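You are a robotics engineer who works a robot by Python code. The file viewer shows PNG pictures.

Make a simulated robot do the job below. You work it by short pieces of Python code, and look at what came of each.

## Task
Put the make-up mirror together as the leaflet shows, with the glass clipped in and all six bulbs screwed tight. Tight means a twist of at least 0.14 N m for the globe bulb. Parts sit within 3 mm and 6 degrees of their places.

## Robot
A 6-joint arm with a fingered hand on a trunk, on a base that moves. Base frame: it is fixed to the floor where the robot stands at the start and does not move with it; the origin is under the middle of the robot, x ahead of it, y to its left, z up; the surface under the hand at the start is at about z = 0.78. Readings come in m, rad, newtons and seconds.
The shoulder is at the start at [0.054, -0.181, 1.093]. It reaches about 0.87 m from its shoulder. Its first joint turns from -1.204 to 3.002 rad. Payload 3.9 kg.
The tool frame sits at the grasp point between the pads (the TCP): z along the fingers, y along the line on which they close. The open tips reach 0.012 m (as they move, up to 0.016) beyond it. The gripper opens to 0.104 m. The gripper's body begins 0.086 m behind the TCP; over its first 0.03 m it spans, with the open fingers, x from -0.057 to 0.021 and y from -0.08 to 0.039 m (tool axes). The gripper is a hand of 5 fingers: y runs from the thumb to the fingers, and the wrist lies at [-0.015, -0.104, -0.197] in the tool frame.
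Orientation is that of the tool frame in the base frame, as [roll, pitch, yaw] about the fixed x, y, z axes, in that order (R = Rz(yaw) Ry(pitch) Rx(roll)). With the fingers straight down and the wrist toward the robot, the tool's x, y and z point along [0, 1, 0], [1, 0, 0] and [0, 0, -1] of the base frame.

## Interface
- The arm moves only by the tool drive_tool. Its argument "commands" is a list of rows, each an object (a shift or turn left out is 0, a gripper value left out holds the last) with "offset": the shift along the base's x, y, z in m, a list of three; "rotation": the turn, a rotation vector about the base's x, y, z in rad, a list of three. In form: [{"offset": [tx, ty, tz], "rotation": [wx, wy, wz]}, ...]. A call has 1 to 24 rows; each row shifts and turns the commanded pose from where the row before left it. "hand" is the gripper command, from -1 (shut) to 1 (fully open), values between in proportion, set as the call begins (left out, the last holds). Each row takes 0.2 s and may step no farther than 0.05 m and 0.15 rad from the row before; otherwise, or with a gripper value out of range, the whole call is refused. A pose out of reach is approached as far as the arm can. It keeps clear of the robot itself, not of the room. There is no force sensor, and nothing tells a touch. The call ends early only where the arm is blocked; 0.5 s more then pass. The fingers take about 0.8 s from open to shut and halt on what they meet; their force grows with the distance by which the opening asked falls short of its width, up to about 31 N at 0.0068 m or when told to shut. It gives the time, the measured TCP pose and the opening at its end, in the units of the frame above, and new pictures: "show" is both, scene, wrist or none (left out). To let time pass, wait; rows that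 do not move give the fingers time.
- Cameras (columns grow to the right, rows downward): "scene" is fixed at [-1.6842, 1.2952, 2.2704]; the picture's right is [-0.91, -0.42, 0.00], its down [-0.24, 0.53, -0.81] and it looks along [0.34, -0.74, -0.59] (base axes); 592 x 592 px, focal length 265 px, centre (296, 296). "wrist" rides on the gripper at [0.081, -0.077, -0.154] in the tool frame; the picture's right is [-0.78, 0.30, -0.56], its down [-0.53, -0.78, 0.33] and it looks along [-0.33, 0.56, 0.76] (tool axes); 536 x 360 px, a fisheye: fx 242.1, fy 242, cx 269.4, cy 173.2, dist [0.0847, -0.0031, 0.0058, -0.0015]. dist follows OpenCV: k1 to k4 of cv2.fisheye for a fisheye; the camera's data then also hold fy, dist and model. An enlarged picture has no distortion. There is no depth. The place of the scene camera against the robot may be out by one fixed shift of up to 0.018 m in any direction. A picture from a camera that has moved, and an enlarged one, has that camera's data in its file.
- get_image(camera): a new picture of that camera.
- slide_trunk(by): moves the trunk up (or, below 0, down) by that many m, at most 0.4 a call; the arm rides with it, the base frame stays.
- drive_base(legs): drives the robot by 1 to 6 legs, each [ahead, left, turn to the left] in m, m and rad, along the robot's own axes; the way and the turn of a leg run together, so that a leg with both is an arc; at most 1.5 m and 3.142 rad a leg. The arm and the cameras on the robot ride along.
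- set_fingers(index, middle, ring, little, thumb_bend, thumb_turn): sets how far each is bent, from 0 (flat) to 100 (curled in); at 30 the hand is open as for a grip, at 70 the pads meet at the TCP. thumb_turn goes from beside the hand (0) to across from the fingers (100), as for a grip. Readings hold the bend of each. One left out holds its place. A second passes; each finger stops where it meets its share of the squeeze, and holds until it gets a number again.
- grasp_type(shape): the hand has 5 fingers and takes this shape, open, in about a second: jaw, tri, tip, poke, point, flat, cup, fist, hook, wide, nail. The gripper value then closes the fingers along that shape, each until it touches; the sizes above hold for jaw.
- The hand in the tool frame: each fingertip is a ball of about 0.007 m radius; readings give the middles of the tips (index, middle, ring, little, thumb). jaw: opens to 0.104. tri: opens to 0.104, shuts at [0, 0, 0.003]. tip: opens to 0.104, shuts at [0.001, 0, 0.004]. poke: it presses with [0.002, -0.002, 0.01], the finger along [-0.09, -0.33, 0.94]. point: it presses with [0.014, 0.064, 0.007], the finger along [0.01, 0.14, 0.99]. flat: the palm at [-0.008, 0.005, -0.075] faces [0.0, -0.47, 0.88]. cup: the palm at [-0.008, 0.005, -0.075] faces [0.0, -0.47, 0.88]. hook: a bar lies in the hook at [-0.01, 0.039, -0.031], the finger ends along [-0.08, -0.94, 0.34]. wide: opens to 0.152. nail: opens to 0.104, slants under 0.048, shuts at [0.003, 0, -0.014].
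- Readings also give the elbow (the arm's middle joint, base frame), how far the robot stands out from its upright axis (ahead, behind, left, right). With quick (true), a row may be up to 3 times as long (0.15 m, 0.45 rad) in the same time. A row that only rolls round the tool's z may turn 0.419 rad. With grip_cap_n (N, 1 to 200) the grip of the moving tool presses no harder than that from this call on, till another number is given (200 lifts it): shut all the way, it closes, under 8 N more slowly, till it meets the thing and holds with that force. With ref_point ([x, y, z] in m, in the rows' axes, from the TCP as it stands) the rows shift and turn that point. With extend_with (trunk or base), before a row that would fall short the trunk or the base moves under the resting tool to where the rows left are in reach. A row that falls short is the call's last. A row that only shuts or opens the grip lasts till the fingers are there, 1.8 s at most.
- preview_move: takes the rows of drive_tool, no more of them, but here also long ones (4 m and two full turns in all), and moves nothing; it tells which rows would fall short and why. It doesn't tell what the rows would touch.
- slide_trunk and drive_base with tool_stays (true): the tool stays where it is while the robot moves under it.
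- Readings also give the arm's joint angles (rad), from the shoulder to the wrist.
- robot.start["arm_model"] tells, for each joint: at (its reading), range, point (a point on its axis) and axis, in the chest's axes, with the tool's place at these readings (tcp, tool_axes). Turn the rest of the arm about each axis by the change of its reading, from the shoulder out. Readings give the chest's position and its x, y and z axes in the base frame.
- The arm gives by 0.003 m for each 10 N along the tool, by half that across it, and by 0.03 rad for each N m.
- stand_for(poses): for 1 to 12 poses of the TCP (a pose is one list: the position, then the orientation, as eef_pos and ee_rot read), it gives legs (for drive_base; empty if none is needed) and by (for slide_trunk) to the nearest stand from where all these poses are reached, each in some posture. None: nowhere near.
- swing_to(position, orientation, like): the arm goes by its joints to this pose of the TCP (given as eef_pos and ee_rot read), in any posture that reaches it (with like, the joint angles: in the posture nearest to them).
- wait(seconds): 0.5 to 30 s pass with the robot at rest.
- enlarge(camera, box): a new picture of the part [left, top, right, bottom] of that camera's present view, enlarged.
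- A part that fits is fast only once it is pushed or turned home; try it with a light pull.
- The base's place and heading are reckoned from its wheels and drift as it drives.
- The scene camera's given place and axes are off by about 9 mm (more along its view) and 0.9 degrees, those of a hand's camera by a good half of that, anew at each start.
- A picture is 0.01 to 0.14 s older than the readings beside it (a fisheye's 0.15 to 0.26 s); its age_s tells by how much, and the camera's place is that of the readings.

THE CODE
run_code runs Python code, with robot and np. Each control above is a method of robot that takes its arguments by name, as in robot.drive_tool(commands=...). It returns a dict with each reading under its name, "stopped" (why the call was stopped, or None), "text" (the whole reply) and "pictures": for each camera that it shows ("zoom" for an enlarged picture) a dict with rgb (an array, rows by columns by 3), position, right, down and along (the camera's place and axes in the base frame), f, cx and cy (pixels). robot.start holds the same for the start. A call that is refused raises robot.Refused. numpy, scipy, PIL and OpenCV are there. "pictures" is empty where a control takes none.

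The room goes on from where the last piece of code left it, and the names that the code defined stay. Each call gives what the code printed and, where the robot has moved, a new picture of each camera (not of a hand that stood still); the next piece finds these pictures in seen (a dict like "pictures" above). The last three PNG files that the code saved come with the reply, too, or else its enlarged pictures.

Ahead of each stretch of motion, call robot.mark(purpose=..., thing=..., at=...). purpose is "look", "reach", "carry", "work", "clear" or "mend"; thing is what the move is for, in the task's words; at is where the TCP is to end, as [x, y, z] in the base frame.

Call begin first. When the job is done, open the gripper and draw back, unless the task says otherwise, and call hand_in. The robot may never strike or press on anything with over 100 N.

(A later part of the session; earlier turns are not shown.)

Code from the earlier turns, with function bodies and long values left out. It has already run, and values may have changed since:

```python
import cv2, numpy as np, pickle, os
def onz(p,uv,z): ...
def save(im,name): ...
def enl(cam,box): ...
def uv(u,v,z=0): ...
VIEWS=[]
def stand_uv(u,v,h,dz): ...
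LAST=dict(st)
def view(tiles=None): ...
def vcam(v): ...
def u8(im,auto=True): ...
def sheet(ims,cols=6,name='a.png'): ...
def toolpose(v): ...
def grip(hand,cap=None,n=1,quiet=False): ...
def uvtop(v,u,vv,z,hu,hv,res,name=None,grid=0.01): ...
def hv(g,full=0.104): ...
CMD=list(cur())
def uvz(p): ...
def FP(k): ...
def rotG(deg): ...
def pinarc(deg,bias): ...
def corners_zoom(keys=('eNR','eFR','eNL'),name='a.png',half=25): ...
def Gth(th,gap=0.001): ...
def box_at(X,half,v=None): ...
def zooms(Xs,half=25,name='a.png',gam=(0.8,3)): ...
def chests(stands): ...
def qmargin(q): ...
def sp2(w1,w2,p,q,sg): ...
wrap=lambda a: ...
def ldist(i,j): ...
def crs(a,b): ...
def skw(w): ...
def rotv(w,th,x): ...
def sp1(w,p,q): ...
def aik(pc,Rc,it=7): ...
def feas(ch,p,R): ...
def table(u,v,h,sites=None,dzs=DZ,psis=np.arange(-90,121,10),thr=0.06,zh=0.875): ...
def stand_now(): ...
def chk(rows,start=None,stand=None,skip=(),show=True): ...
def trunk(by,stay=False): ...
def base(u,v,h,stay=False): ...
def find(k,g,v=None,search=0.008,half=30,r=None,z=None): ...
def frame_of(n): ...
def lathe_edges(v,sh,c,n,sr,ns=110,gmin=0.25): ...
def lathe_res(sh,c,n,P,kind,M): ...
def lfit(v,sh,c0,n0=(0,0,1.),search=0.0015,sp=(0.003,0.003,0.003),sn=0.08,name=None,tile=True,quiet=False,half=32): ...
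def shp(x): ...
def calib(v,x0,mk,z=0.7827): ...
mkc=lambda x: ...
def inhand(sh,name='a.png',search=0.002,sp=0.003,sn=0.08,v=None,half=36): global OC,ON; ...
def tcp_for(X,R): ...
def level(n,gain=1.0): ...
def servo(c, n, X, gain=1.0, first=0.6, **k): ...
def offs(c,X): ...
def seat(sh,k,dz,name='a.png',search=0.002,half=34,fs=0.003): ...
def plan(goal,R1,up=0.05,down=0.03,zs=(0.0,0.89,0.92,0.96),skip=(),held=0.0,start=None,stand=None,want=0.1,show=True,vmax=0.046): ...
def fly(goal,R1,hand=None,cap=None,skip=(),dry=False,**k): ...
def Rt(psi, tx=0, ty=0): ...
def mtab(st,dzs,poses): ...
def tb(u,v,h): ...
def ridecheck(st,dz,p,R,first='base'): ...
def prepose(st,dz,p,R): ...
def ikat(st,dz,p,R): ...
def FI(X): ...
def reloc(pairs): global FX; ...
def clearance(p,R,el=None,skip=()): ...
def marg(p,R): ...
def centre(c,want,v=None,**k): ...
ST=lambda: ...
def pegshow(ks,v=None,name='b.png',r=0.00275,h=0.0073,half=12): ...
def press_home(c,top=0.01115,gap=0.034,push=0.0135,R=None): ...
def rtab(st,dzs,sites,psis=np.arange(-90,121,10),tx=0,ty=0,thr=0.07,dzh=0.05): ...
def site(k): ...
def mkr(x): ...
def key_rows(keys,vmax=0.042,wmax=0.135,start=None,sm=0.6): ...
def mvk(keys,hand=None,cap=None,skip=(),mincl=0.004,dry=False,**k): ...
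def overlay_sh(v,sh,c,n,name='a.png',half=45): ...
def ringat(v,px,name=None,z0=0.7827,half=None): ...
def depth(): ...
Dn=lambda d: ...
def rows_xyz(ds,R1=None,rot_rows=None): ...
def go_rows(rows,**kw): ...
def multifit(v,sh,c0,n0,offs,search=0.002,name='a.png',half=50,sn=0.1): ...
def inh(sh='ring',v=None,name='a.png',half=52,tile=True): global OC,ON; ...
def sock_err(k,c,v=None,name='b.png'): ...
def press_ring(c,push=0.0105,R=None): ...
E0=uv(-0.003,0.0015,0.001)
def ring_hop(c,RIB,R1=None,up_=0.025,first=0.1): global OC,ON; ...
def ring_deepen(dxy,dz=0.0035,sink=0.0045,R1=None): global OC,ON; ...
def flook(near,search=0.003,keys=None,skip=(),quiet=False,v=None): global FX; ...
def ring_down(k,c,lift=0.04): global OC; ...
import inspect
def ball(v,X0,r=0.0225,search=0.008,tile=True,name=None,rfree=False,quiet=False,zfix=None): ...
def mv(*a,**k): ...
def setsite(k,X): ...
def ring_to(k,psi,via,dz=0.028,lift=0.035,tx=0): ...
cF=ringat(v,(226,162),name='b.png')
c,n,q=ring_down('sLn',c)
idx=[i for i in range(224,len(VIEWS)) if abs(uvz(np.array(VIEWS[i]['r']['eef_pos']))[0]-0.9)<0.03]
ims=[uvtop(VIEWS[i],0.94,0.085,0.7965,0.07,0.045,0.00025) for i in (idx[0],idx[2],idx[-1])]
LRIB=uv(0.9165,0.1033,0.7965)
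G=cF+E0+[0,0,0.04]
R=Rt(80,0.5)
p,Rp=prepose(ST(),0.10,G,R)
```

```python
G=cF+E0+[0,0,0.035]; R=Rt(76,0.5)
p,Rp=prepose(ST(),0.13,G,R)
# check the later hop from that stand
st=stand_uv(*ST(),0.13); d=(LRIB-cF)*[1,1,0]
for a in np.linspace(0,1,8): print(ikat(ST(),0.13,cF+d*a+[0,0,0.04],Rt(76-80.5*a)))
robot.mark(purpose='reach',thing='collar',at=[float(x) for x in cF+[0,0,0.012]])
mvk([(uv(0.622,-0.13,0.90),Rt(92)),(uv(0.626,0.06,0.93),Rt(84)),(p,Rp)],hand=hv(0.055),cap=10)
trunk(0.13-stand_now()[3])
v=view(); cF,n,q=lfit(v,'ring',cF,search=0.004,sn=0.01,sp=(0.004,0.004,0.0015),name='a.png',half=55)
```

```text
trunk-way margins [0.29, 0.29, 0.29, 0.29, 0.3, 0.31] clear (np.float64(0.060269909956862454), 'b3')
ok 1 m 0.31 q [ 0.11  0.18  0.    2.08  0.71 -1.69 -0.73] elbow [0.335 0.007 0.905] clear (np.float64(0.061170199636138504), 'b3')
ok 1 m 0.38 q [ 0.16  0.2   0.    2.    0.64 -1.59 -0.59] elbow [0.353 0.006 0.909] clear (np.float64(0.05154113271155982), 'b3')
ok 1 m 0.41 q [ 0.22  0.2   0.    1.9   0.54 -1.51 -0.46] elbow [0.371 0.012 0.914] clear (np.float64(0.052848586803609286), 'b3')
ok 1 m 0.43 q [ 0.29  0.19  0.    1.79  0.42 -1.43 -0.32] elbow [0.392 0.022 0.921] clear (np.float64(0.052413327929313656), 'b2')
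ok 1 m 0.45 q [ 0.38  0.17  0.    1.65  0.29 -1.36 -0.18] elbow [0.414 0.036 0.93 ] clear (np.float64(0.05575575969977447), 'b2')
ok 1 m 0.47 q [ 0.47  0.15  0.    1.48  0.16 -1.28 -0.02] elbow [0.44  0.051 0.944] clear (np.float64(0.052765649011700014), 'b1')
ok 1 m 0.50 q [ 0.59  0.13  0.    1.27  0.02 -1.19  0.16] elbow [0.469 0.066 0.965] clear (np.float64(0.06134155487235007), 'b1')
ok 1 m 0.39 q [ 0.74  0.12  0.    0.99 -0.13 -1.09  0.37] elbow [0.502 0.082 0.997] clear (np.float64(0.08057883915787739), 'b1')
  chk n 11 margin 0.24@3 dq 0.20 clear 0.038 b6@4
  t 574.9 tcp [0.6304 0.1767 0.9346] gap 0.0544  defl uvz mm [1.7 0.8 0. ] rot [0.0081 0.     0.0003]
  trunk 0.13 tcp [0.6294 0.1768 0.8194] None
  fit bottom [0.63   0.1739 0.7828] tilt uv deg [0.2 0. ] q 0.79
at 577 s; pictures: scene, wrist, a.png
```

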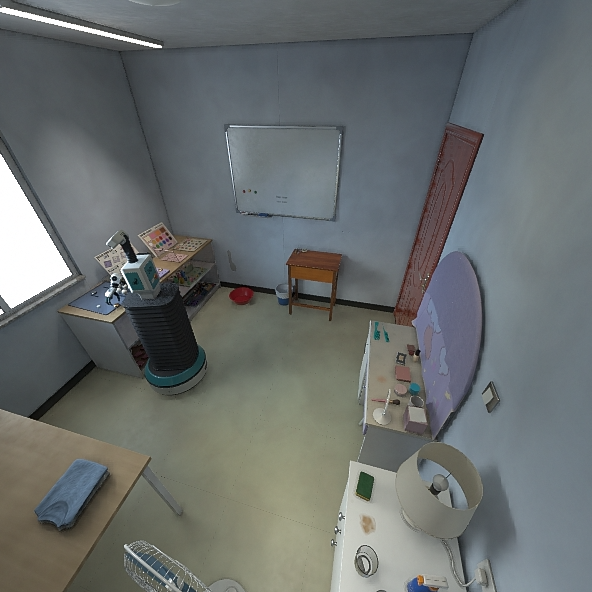

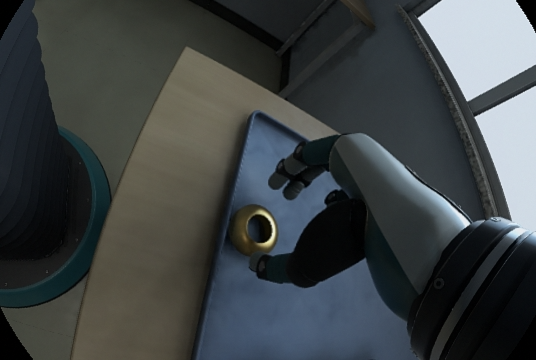

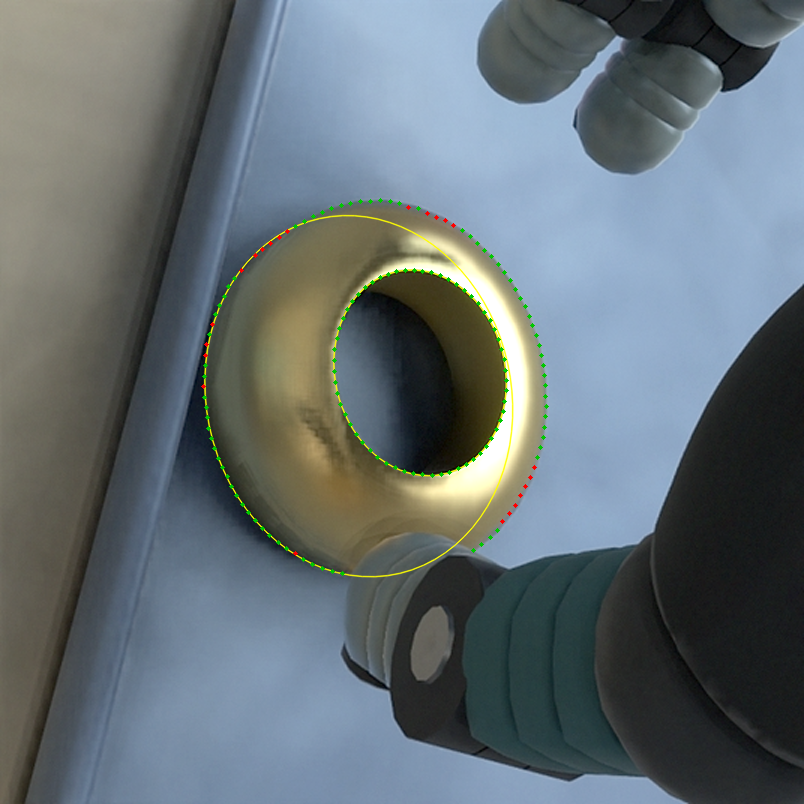

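```python
RIB=LRIB.copy(); c=cF
robot.mark(purpose='reach',thing='collar',at=[float(x) for x in cF+[0,0,0.012]])
p_,R_=toolpose(VIEWS[-1]); d=c-p_-R_@np.array([0,0.0005,0.0119])
mv([CMD[0]+d*[1,1,0.1],CMD[0]+d],vmax=0.008,blend=0.003); grip(hv(0.040),10,n=2,quiet=True)
OC=np.array([0,-0.0008,0.0126]); ON=np.array([0,0,-1.]); c1,n,q=inh(name='a.png')
if q<0.35 or max(depth())>11.0: raise RuntimeError('bad first hold')
up_=0.029; d=(RIB-c1)*[1,1,0]+uv(-0.001,0,0); wt=np.r_[0.3,0.8,np.ones(6),0.8,0.4]; wt/=wt.sum(); dz=0.7975-c1[2]+0.001-up_
ds=[[0,0,up_*0.42],[0,0,up_*0.58]]+[d*a for a in wt]+[[0,0,dz*0.8]]; ds[-2]=ds[-2]+[0,0,dz*0.2]
robot.mark(purpose='carry',thing='collar',at=[float(x) for x in RIB+[0,0,0.012]])
go_rows(rows_xyz(ds,Rt(-4.5,0.5),rot_rows=list(range(1,len(ds)-1))))
c,n,q=inh(name='b.png'); print('  to rib',(uvz(c-RIB)*1000).round(1))
uvtop(VIEWS[-1],0.92,0.103,0.7970,0.04,0.04,0.00012,name='a.png')
p_,R_=toolpose(VIEWS[-1]); print([uvz(p_+R_@np.array(t)).round(4).tolist() for t in np.array(LAST['fingertips'])[[0,1,4]]])
```

```text
chk n 5 margin 0.31@5 dq 0.02 clear 0.045 b3@5
  t 578.3 tcp [0.6294 0.1716 0.7955] gap 0.0542  defl uvz mm [-0.1 -1.3  1.9] rot [-0.0029  0.0007 -0.001 ]
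  fit bottom [0.6284 0.1691 0.7833] tilt uv deg [-0.2 -0.7] q 0.64
  in tool [ 0.1 -3.1 12.5] [ 0.    -0.003 -1.   ] pads at [8.1 8.7 9.4] gap 0.0405
  chk n 13 margin 0.24@3 dq 0.18 clear 0.045 b3@0
  t 583.1 tcp [0.9173 0.1075 0.8099] gap 0.0407  defl uvz mm [0.7 0.4 1.1] rot [-0.0016  0.0053 -0.0058]
  fit bottom [0.9155 0.1065 0.7981] tilt uv deg [-0.2 -0. ] q 0.81
  in tool [-0.1 -3.1 12.3] [-0.001  0.002 -1.   ] pads at [8.9 8.1 8.8] gap 0.0407
  to rib [-1.   3.2  1.6]
[[0.945, 0.1123, 0.8071], [0.944, 0.0954, 0.8063], [0.887, 0.109, 0.8069]]
at 583 s; pictures: scene, wrist, b.png, a.png
```

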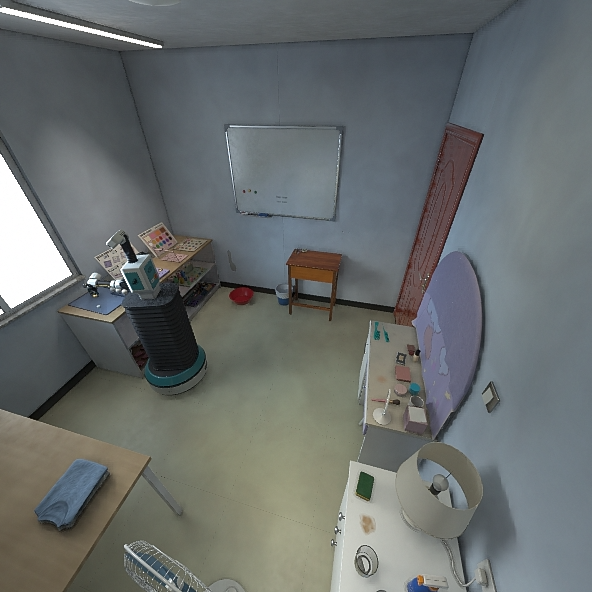

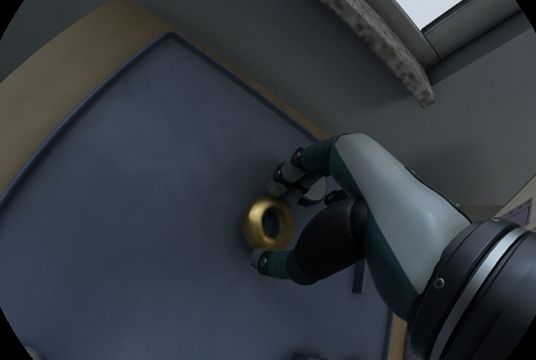

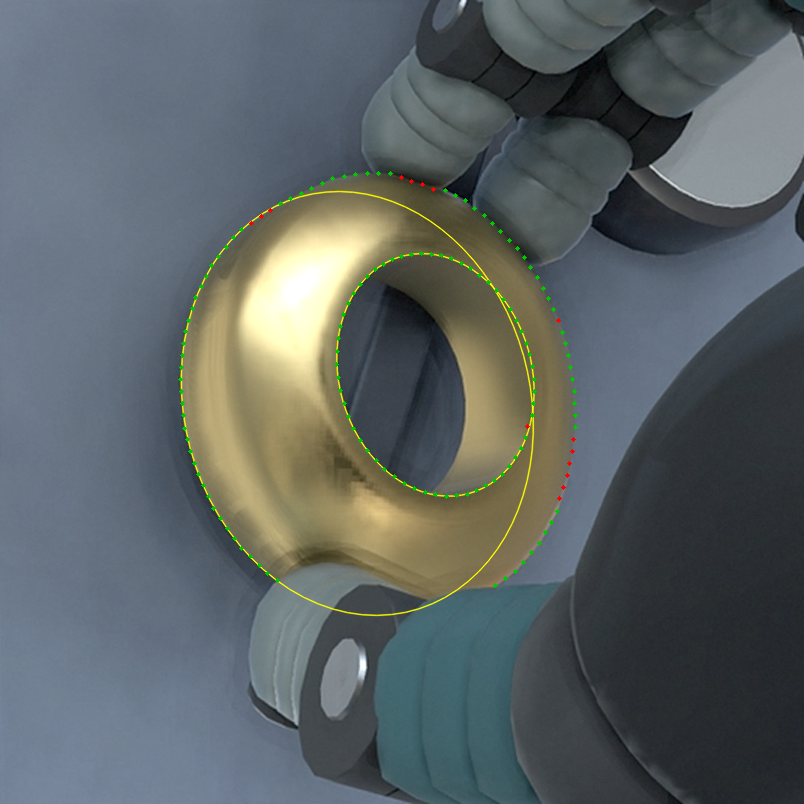

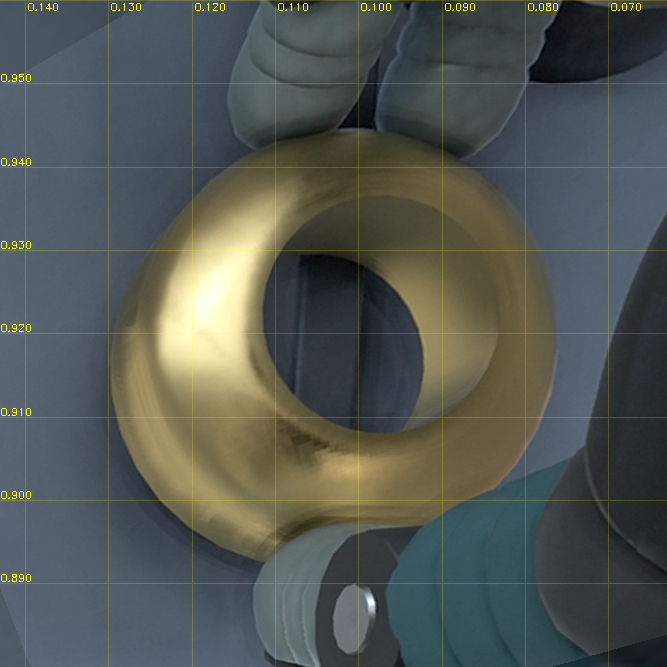

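```python
c,n,q=ring_deepen(uv(0.001,-0.0024,0),dz=0.0022,sink=0.0065,R1=Rt(-4.5,1.2))
R=Rt(-65); G=FP('sLm')+[0,0,0.035]
via=[(uv(0.895,0.04,0.865),Rt(-10)),(uv(0.86,-0.09,0.885),Rt(-32)),(uv(0.76,-0.19,0.88),Rt(-60))]
rows=mvk([(CMD[0]+[0,0,0.035],CMD[1],0.016)]+via+[(G+[0,0,0.006],R),(G,R,0.01)],vmax=0.038,dry=True)
```

```text
chk n 1 margin 0.35@1 dq 0.01 clear 0.074 b1@1
  t 583.8 tcp [0.9185 0.1063 0.8082] gap 0.0408  defl uvz mm [0.8 1.5 1.6] rot [-0.002   0.0003 -0.0038]
  chk n 3 margin 0.35@3 dq 0.01 clear 0.071 b1@3
  t 584.9 tcp [0.918  0.1069 0.8012] gap 0.0483  defl uvz mm [0.4 2.1 1.1] rot [ 0.0033  0.0031 -0.0047]
  chk n 2 margin 0.35@0 dq 0.01 clear 0.071 b1@0
  t 585.9 tcp [0.9162 0.1063 0.8023] gap 0.0354  defl uvz mm [-1.4  1.5  0.2] rot [ 0.0037  0.0081 -0.0047]
  fit bottom [0.9186 0.1035 0.7983] tilt uv deg [3. 1.] q 0.79
  in tool [-0.4 -0.1  2.3] [ 0.025  0.062 -0.998] pads at [ 0.5  0.6 -1.1] gap 0.0354
  chk n 15 margin 0.33@13 dq 0.18 clear 0.042 b4@9
at 586 s; pictures: scene, wrist, a.png
```

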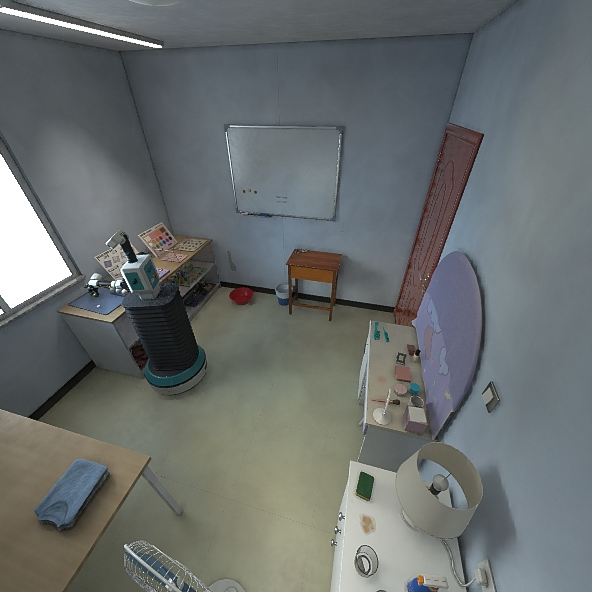

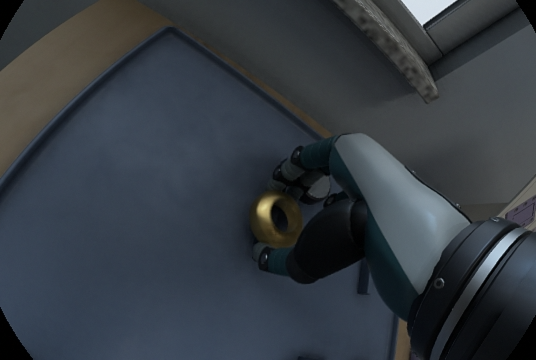

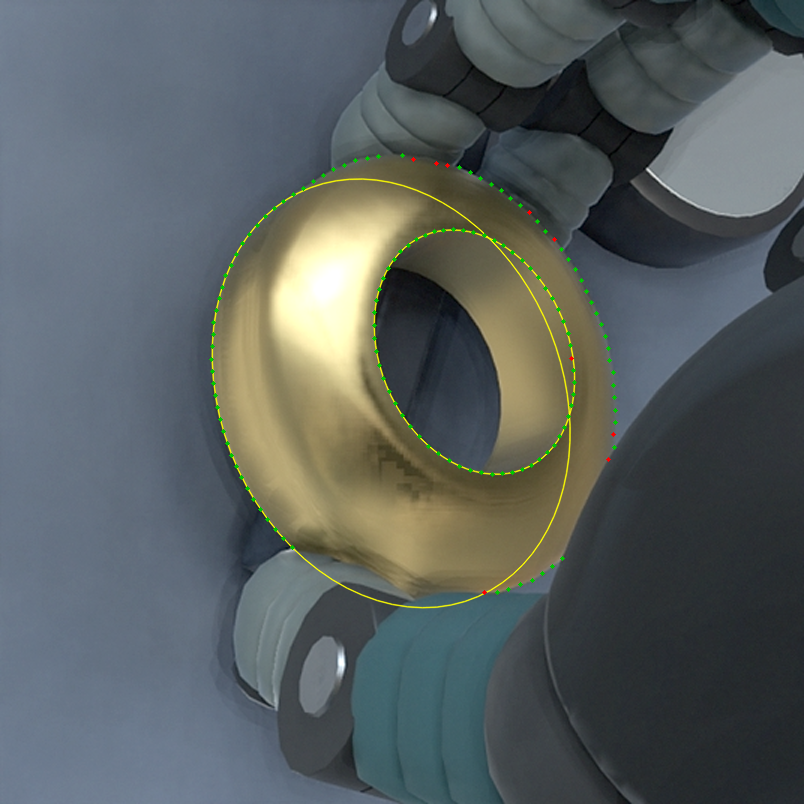

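```python
c,n,q=ring_to('sLm',-65,via=via)
```

```text
chk n 15 margin 0.35@13 dq 0.19 clear 0.041 b4@9
  t 589.5 tcp [ 0.7122 -0.2004  0.8537] gap 0.0413  defl uvz mm [-1.1 -0.9  0.1] rot [ 0.001  -0.0016 -0.0056]
frame ['sLf', 'sLm', 'sLn', 'oFLoNL', 'oFRoFL'] rms 0.33 shift uvz mm [-19.6 -28.8   1.7] rot deg [-0.32 -0.28 -1.89]
  fit bottom [ 0.7132 -0.1925  0.8627] tilt uv deg [ 0.5 -1.9] q 0.09
  in tool [-0.4 -0.1  2.3] [ 0.025  0.062 -0.998] pads at [-0.2 -1.  -3.3] gap 0.0413
  socket fit (array([0.0001, 0.0001, 0.    ]), np.float64(0.9333333333333333)) [-2.8 12.3 40.6]
Traceback (most recent call last):
  File "code375", line 1, in <module>
    c,n,q=ring_to('sLm',-65,via=via)
          ~~~~~~~^^^^^^^^^^^^^^^^^^^
  File "code361", line 6, in ring_to
    if q<0.4: raise RuntimeError('collar not seen in hand')
              ^^^^^^^^^^^^^^^^^^^^^^^^^^^^^^^^^^^^^^^^^^^^^
RuntimeError: collar not seen in hand
at 590 s; pictures: scene, wrist, a.png
```

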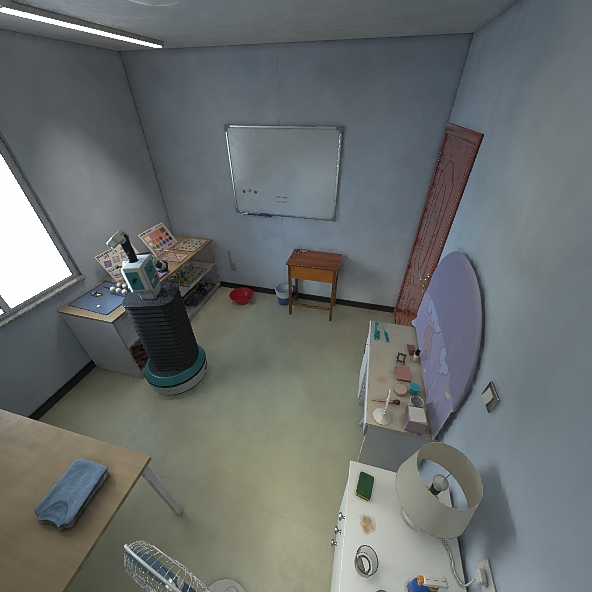

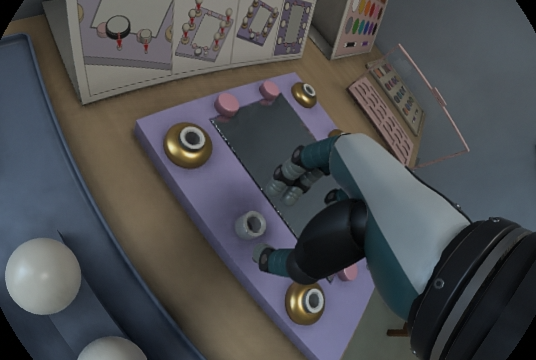

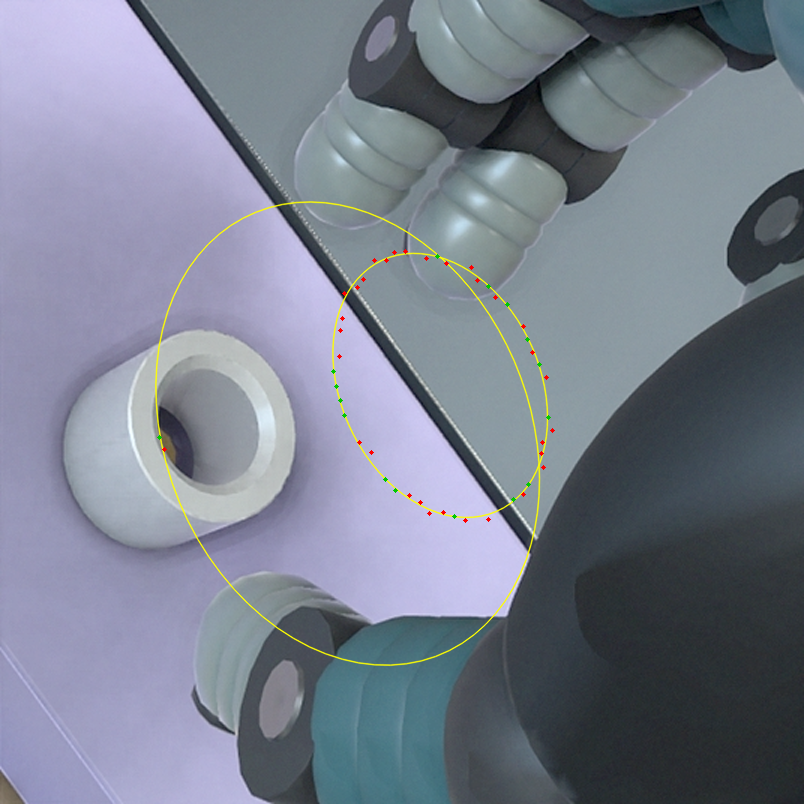

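```python
z=enl('scene',[60,250,160,330]); save(u8(z['rgb'].astype(float)**0.9*2.0),'a.png')
z=enl('scene',[80,280,120,315]); save(u8(z['rgb'].astype(float)**0.9*2.0),'b.png')
z=enl('wrist',[0,0,200,360]); save(u8(z['rgb'].astype(float)**0.8*3.0),'c.png')
```

```text
at 590 s; pictures: a.png, b.png, c.png
```

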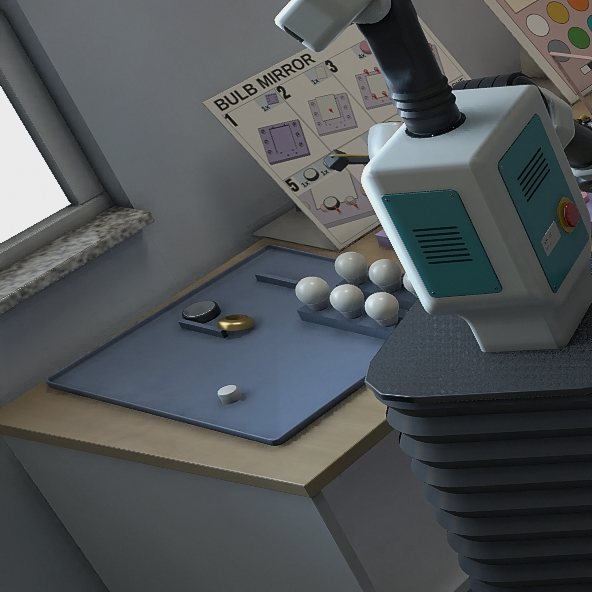

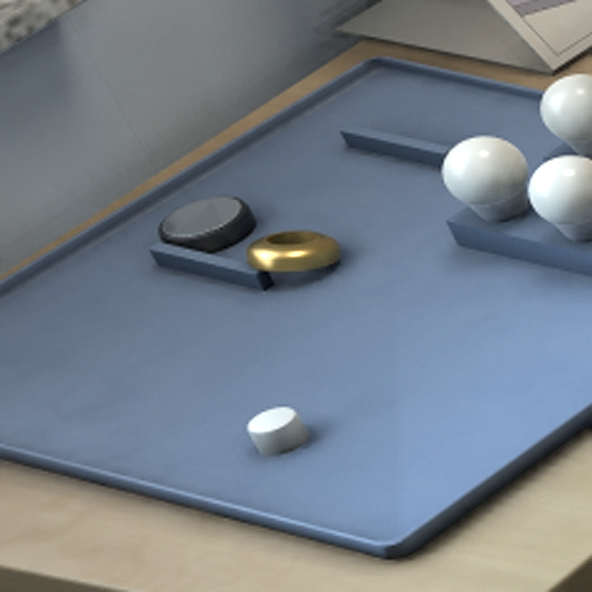

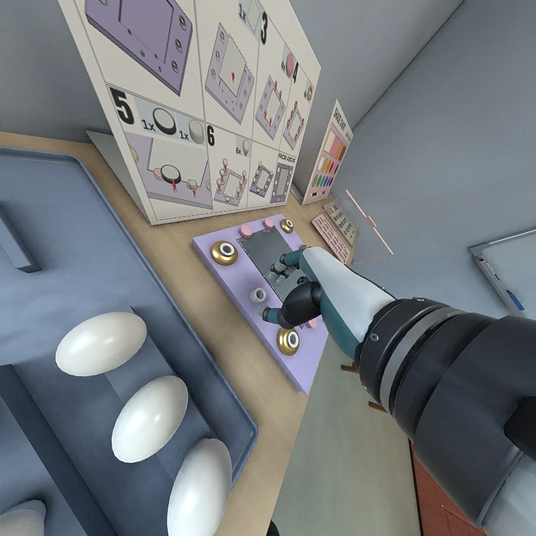

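```python
z=enl('scene',[80,280,120,315])
m=onz(z,np.array([205.,216.]),0.7977); r_=onz(z,np.array([292.,238.]),0.7966); e=onz(z,np.array([266.,274.]),0.7965)
print(uvz(m),uvz(r_),uvz(e)); off=uv(0.899,0.1045,0.7965)-e; print(uvz(m+off),uvz(r_+off))
cX=r_+off; cX[2]=0.7835
G=cX+E0+[0,0,0.055]; R=Rt(-4.5,0.5)
robot.mark(purpose='mend',thing='collar',at=[float(x) for x in cX+[0,0,0.012]])
mvk([(uv(0.76,-0.19,0.885),Rt(-58)),(uv(0.86,-0.08,0.89),Rt(-30)),(G+[0,0,0.03],R),(G,R,0.02)],hand=hv(0.055),cap=10)
v=view(); zooms([cX+[0,0,0.01]],half=55,name='a.png')
```

```text
[0.9849 0.0195 0.7977] [0.9113 0.0252 0.7966] [0.8949 0.062  0.7965]
[0.989  0.062  0.7977] [0.9153 0.0677 0.7966]
  chk n 12 margin 0.36@2 dq 0.19 clear 0.039 b4@5
  t 593.1 tcp [0.911  0.0674 0.84  ] gap 0.0536  defl uvz mm [-1.4 -1.8  0.5] rot [-0.0001 -0.0009 -0.0048]
at 593 s; pictures: scene, wrist, a.png
```

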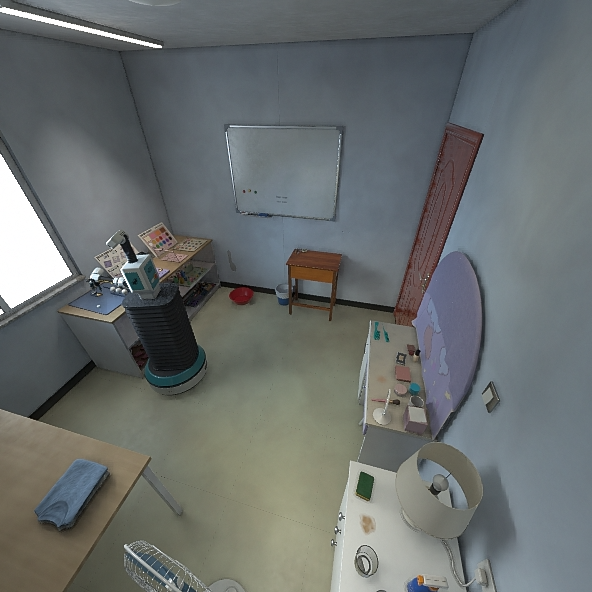

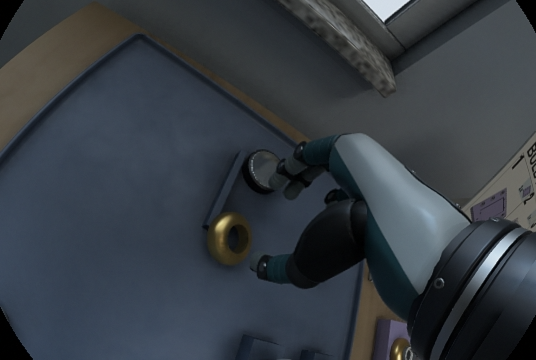

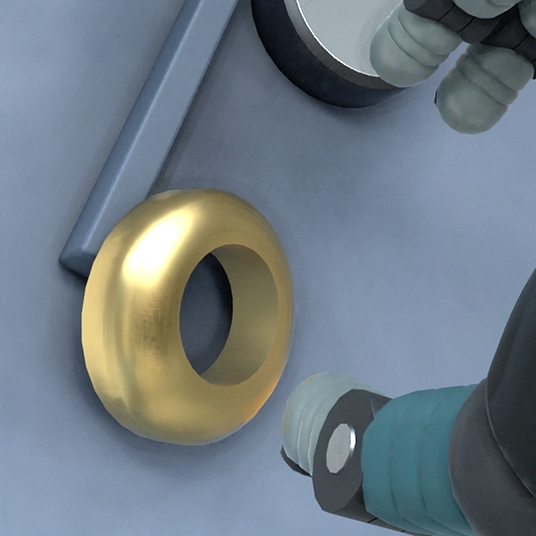

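```python
cv=vcam(v); X=onz(cv,np.array([236.,238.]),0.803); print(uvz(X))
best=None
for tu in(-0.15,0,0.1):
  for tv in(-0.2,-0.33):
    n0=uv(tu,tv,1); n0/=np.linalg.norm(n0)
    c,n,q=lfit(v,'ring',X-n0*0.0139,n0,search=0.003,sn=0.3,sp=(.006,.006,.006),tile=(best is None),half=50)
    if best is None or q>best[2]: best=(c,n,q)
c,n,q=lfit(v,'ring',best[0],best[1],search=0.001,sn=0.3,sp=(.006,.006,.006),name='a.png',half=50); cX,nX=c,n
uvtop(v,0.92,0.085,0.7965,0.07,0.05,0.0002,name='b.png')
```

```text
[0.8965 0.0801 0.803 ]
  fit bottom [0.8963 0.0833 0.7927] tilt uv deg [ -2.3 -19.1] q 0.81
  fit bottom [0.8963 0.0833 0.7927] tilt uv deg [ -2.2 -19.1] q 0.81
  fit bottom [0.8963 0.0833 0.7927] tilt uv deg [ -2.3 -19.1] q 0.81
  fit bottom [0.8963 0.0833 0.7927] tilt uv deg [ -2.3 -19.1] q 0.80
  fit bottom [0.8963 0.0833 0.7927] tilt uv deg [ -2.3 -19.1] q 0.81
  fit bottom [0.8963 0.0833 0.7927] tilt uv deg [ -2.3 -19.1] q 0.81
  fit bottom [0.8963 0.0833 0.7927] tilt uv deg [ -2.2 -19.1] q 0.81
at 593 s; pictures: a.png, b.png
```

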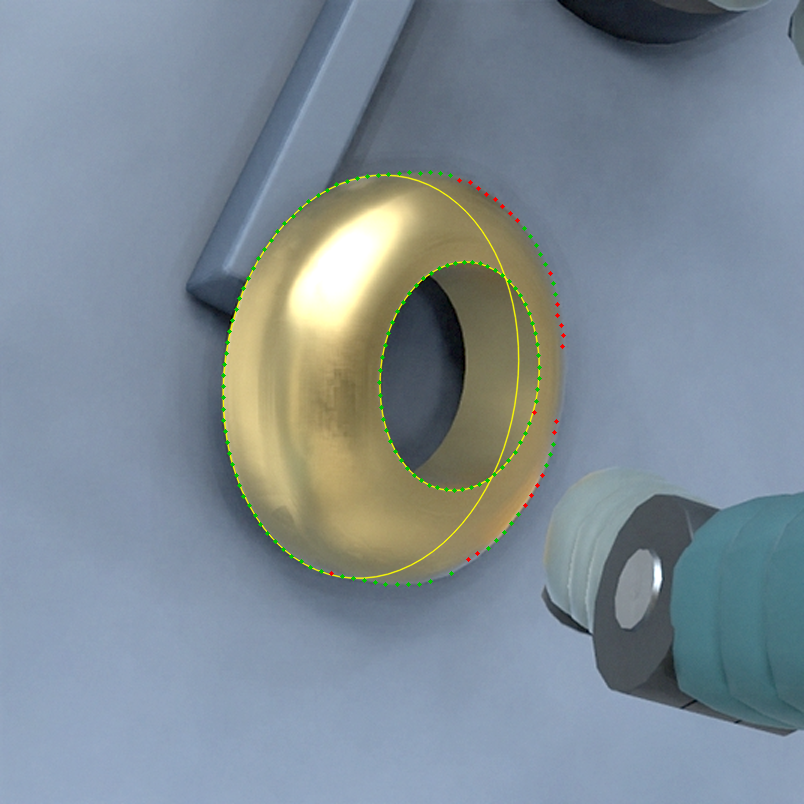

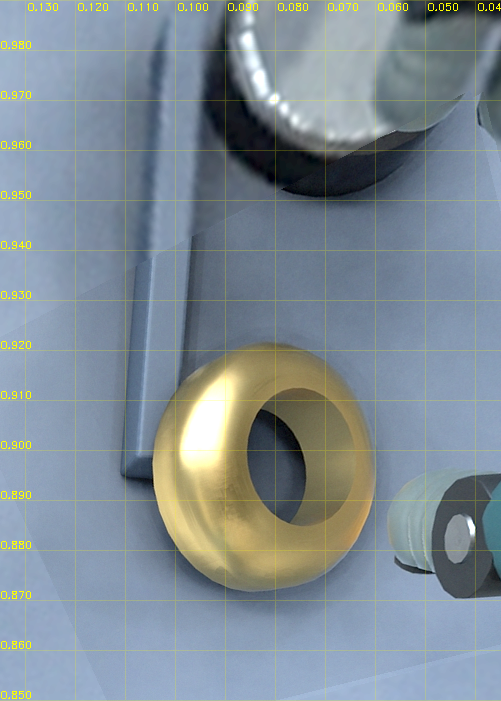

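```python
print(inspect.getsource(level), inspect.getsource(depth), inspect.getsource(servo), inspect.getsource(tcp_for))
R=level(nX).T@Rt(-6.5,0.5); print((R@[0,0,-1]).round(3),nX.round(3))
p_,R_=toolpose(v); d=cX+nX*(0.008+0.022)-p_-R@np.array([0,0.0005,0])
print(ikat(ST(),0.13,cX+nX*0.008,R))
mv([CMD[0]+d*[0.8,0.8,0.4],CMD[0]+d],R,vmax=0.012,blend=0.006)
v=view(); cX,nX,q=lfit(v,'ring',cX,nX,search=0.003,sn=0.1,sp=(.004,.004,.004),name='a.png',half=55)
p_,R_=toolpose(v); print(((cX-p_)@R_*1000).round(1),(nX@R_).round(3))
```

```text
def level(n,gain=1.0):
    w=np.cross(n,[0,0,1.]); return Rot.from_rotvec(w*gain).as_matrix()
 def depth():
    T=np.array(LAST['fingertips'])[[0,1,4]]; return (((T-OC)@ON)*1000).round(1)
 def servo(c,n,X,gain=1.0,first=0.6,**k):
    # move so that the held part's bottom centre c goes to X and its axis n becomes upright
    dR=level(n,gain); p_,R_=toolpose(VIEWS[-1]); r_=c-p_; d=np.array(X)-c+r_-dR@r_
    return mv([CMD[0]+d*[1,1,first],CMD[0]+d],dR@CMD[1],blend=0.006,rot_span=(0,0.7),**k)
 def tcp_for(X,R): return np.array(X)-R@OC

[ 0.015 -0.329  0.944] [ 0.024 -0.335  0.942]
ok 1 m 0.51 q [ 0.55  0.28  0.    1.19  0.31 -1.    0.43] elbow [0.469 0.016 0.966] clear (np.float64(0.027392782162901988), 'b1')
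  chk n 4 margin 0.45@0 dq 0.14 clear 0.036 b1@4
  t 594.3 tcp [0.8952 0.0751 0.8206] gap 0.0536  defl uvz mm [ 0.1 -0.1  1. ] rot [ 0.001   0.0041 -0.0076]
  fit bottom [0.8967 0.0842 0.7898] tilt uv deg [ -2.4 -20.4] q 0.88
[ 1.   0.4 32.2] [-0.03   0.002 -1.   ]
at 594 s; pictures: scene, wrist, a.png
```

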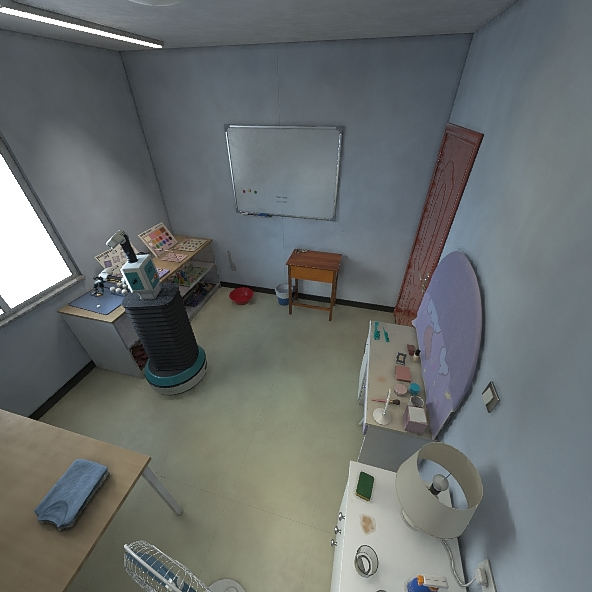

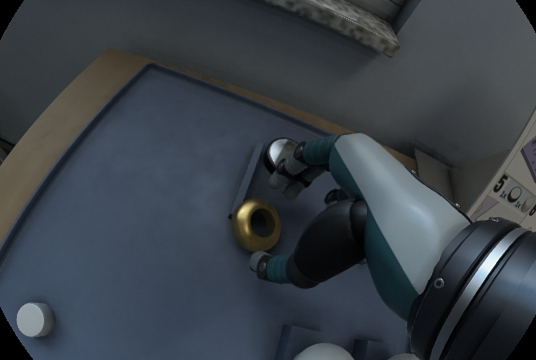

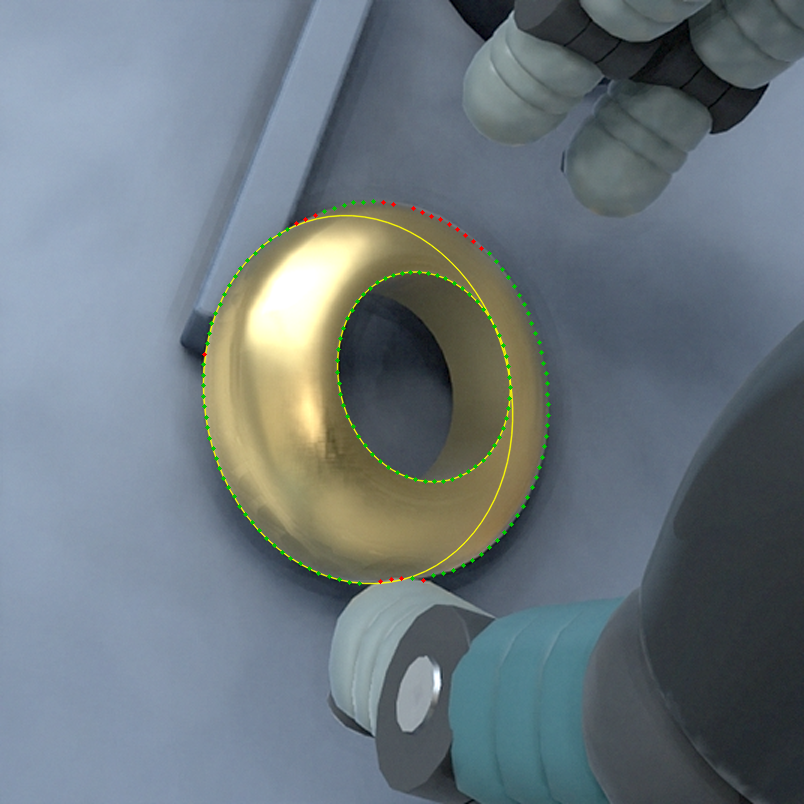

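```python
d=cX-p_-R_@np.array([0,-0.0003,0.0075]); dl=R_@(d@R_*[1,1,0.15])
mv([CMD[0]+dl,CMD[0]+d],vmax=0.008,blend=0.003); grip(hv(0.0405),10,n=2,quiet=True)
OC=np.array([0,-0.001,0.0078]); ON=np.array([-0.02,0,-1.]); c,n,q=inh(name='a.png')
```

```text
chk n 5 margin 0.50@5 dq 0.02 clear 0.028 b1@5
  t 595.6 tcp [0.8972 0.0837 0.798 ] gap 0.0533  defl uvz mm [ 0.3 -0.4  1.3] rot [ 0.0015  0.0002 -0.0049]
  fit bottom [0.8995 0.0837 0.7919] tilt uv deg [ -2.2 -18.7] q 0.84
  in tool [-1.1  0.2  6.8] [ 0.    0.01 -1.  ] pads at [3.8 4.3 3.4] gap 0.0421
at 597 s; pictures: scene, wrist, a.png
```

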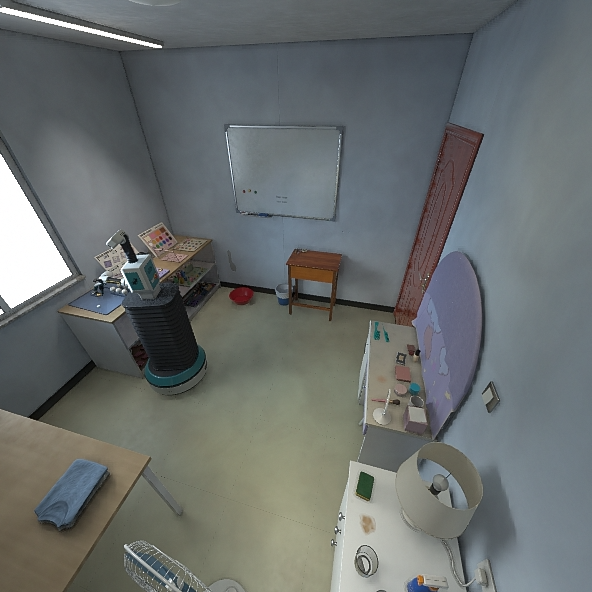

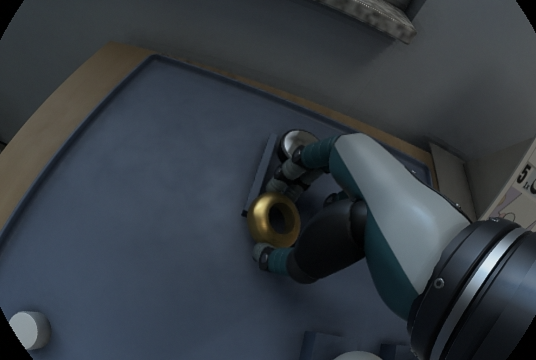

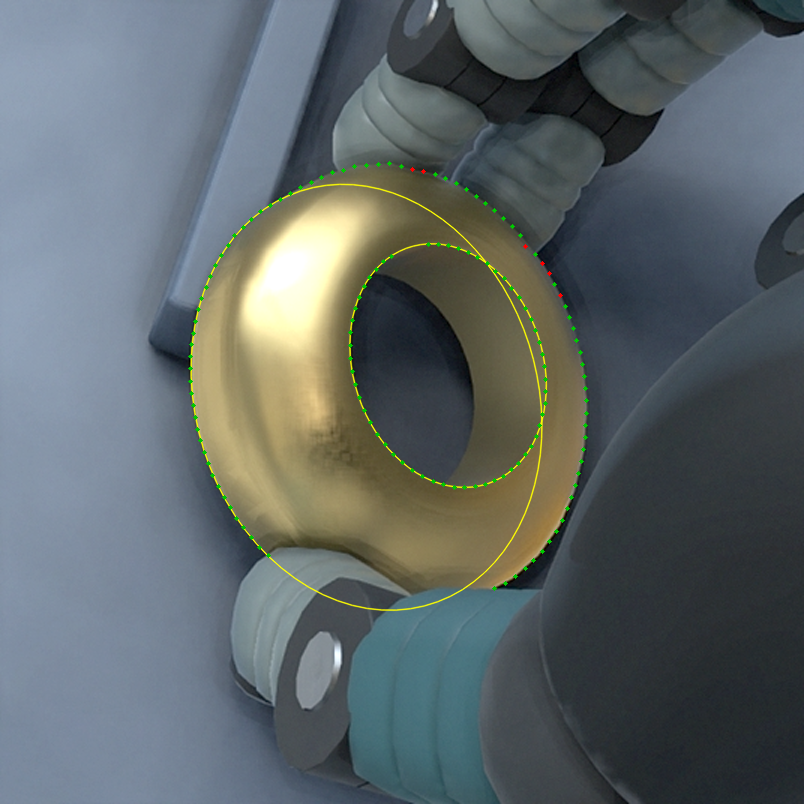

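```python
robot.mark(purpose='carry',thing='collar',at=[float(x) for x in FP('sLm')])
mvk([(CMD[0]+[0,0,0.028],CMD[1],0.014),(uv(0.888,0.03,0.87),Rt(-14))],vmax=0.03)
c,n,q=inh(name='a.png')
zooms([uv(0.982,0.066,0.79)],half=30,name='b.png')
```

```text
chk n 6 margin 0.50@0 dq 0.14 clear 0.028 b1@0
  t 598.8 tcp [0.8867 0.0297 0.8716] gap 0.041  defl uvz mm [-1.3 -0.3  1.6] rot [ 0.0014  0.0054 -0.0019]
  fit bottom [0.8887 0.026  0.863 ] tilt uv deg [ 0.7 -0.8] q 0.83
  in tool [-1.5  0.2  7.6] [-0.009  0.008 -1.   ] pads at [4.5 3.8 4.1] gap 0.041
at 599 s; pictures: scene, wrist, a.png, b.png
```

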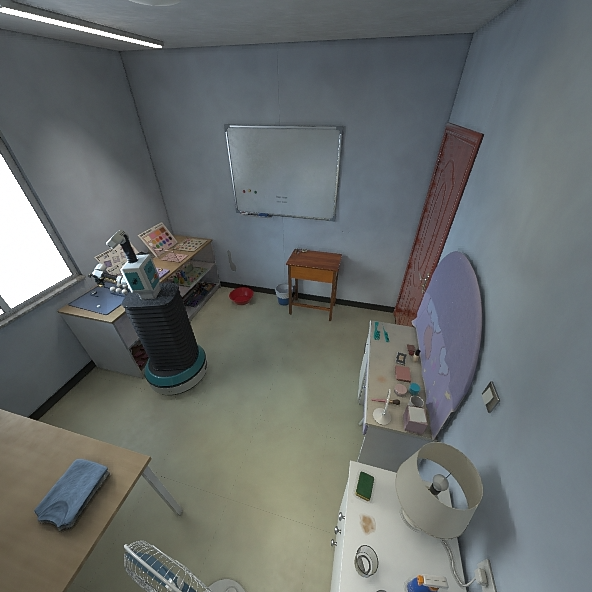

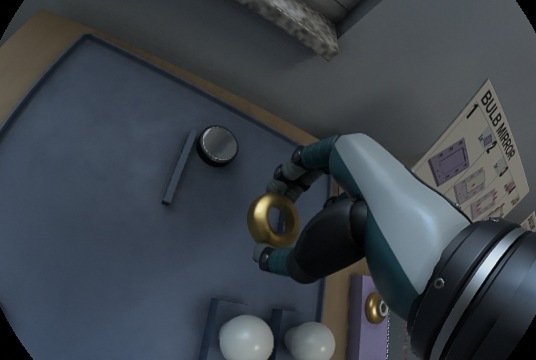

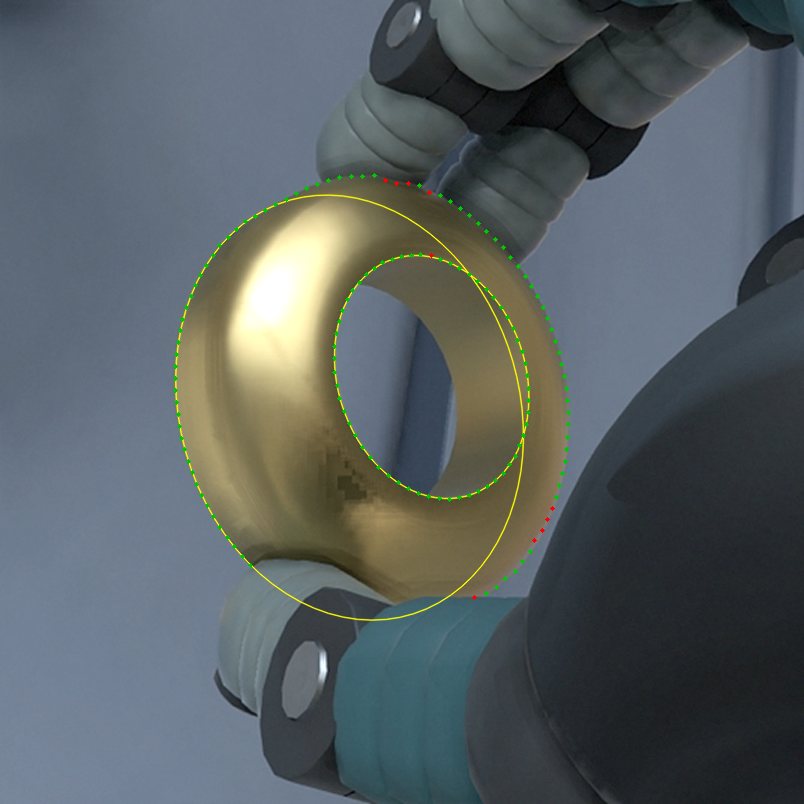

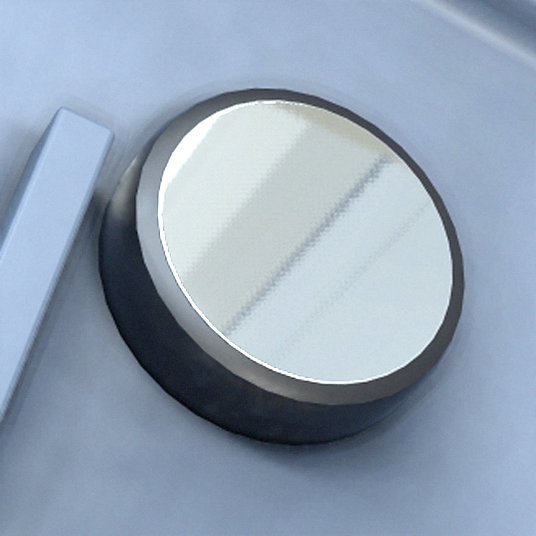

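```python
VIEWS[-1]['tiles'].append(enl('wrist',box_at(uv(0.982,0.066,0.79),32))); iBLK=len(VIEWS)-1
c,n,q=ring_to('sLm',-65,via=[(uv(0.855,-0.09,0.885),Rt(-33)),(uv(0.76,-0.19,0.878),Rt(-60))],lift=0)
```

```text
chk n 11 margin 0.33@9 dq 0.16 clear 0.037 b4@5
  t 602.2 tcp [ 0.7138 -0.2019  0.8585] gap 0.0414  defl uvz mm [-0.5  0.5 -0.3] rot [0.0035 0.0036 0.0012]
frame ['sLf', 'sLn', 'k1', 'oFLoNL', 'oNLoNR', 'oFRoFL'] rms 0.29 shift uvz mm [-18.4 -27.8  -0.8] rot deg [ 0.    0.01 -1.85]
  fit bottom [ 0.7134 -0.2058  0.8499] tilt uv deg [-0.  -0.4] q 0.73
  in tool [-1.8 -0.1  7.9] [-0.016  0.007 -1.   ] pads at [4.  4.2 4.4] gap 0.0414
  socket fit (array([-0.0002, -0.0005,  0.    ]), np.float64(0.5)) [-3.8 -1.9 29.6]
  chk n 4 margin 0.34@0 dq 0.04 clear 0.079 b5@4
  t 603.5 tcp [ 0.7179 -0.1998  0.8325] gap 0.0412  defl uvz mm [-0.2  0.7  0.4] rot [0.0004 0.0003 0.0003]
frame ['sLf', 'sLn', 'oFLoNL', 'oFRoFL'] rms 0.08 shift uvz mm [-21.4 -28.    0.1] rot deg [-0.02  0.01 -1.93]
  fit bottom [ 0.7152 -0.203   0.8255] tilt uv deg [0.7 0.3] q 0.76
  in tool [-1.7 -0.3  7.7] [-0.002  0.013 -1.   ] pads at [4.1 4.  4. ] gap 0.0412
  err to socket [0.89 1.1  4.36]
at 604 s; pictures: scene, wrist, a.png, b.png
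```

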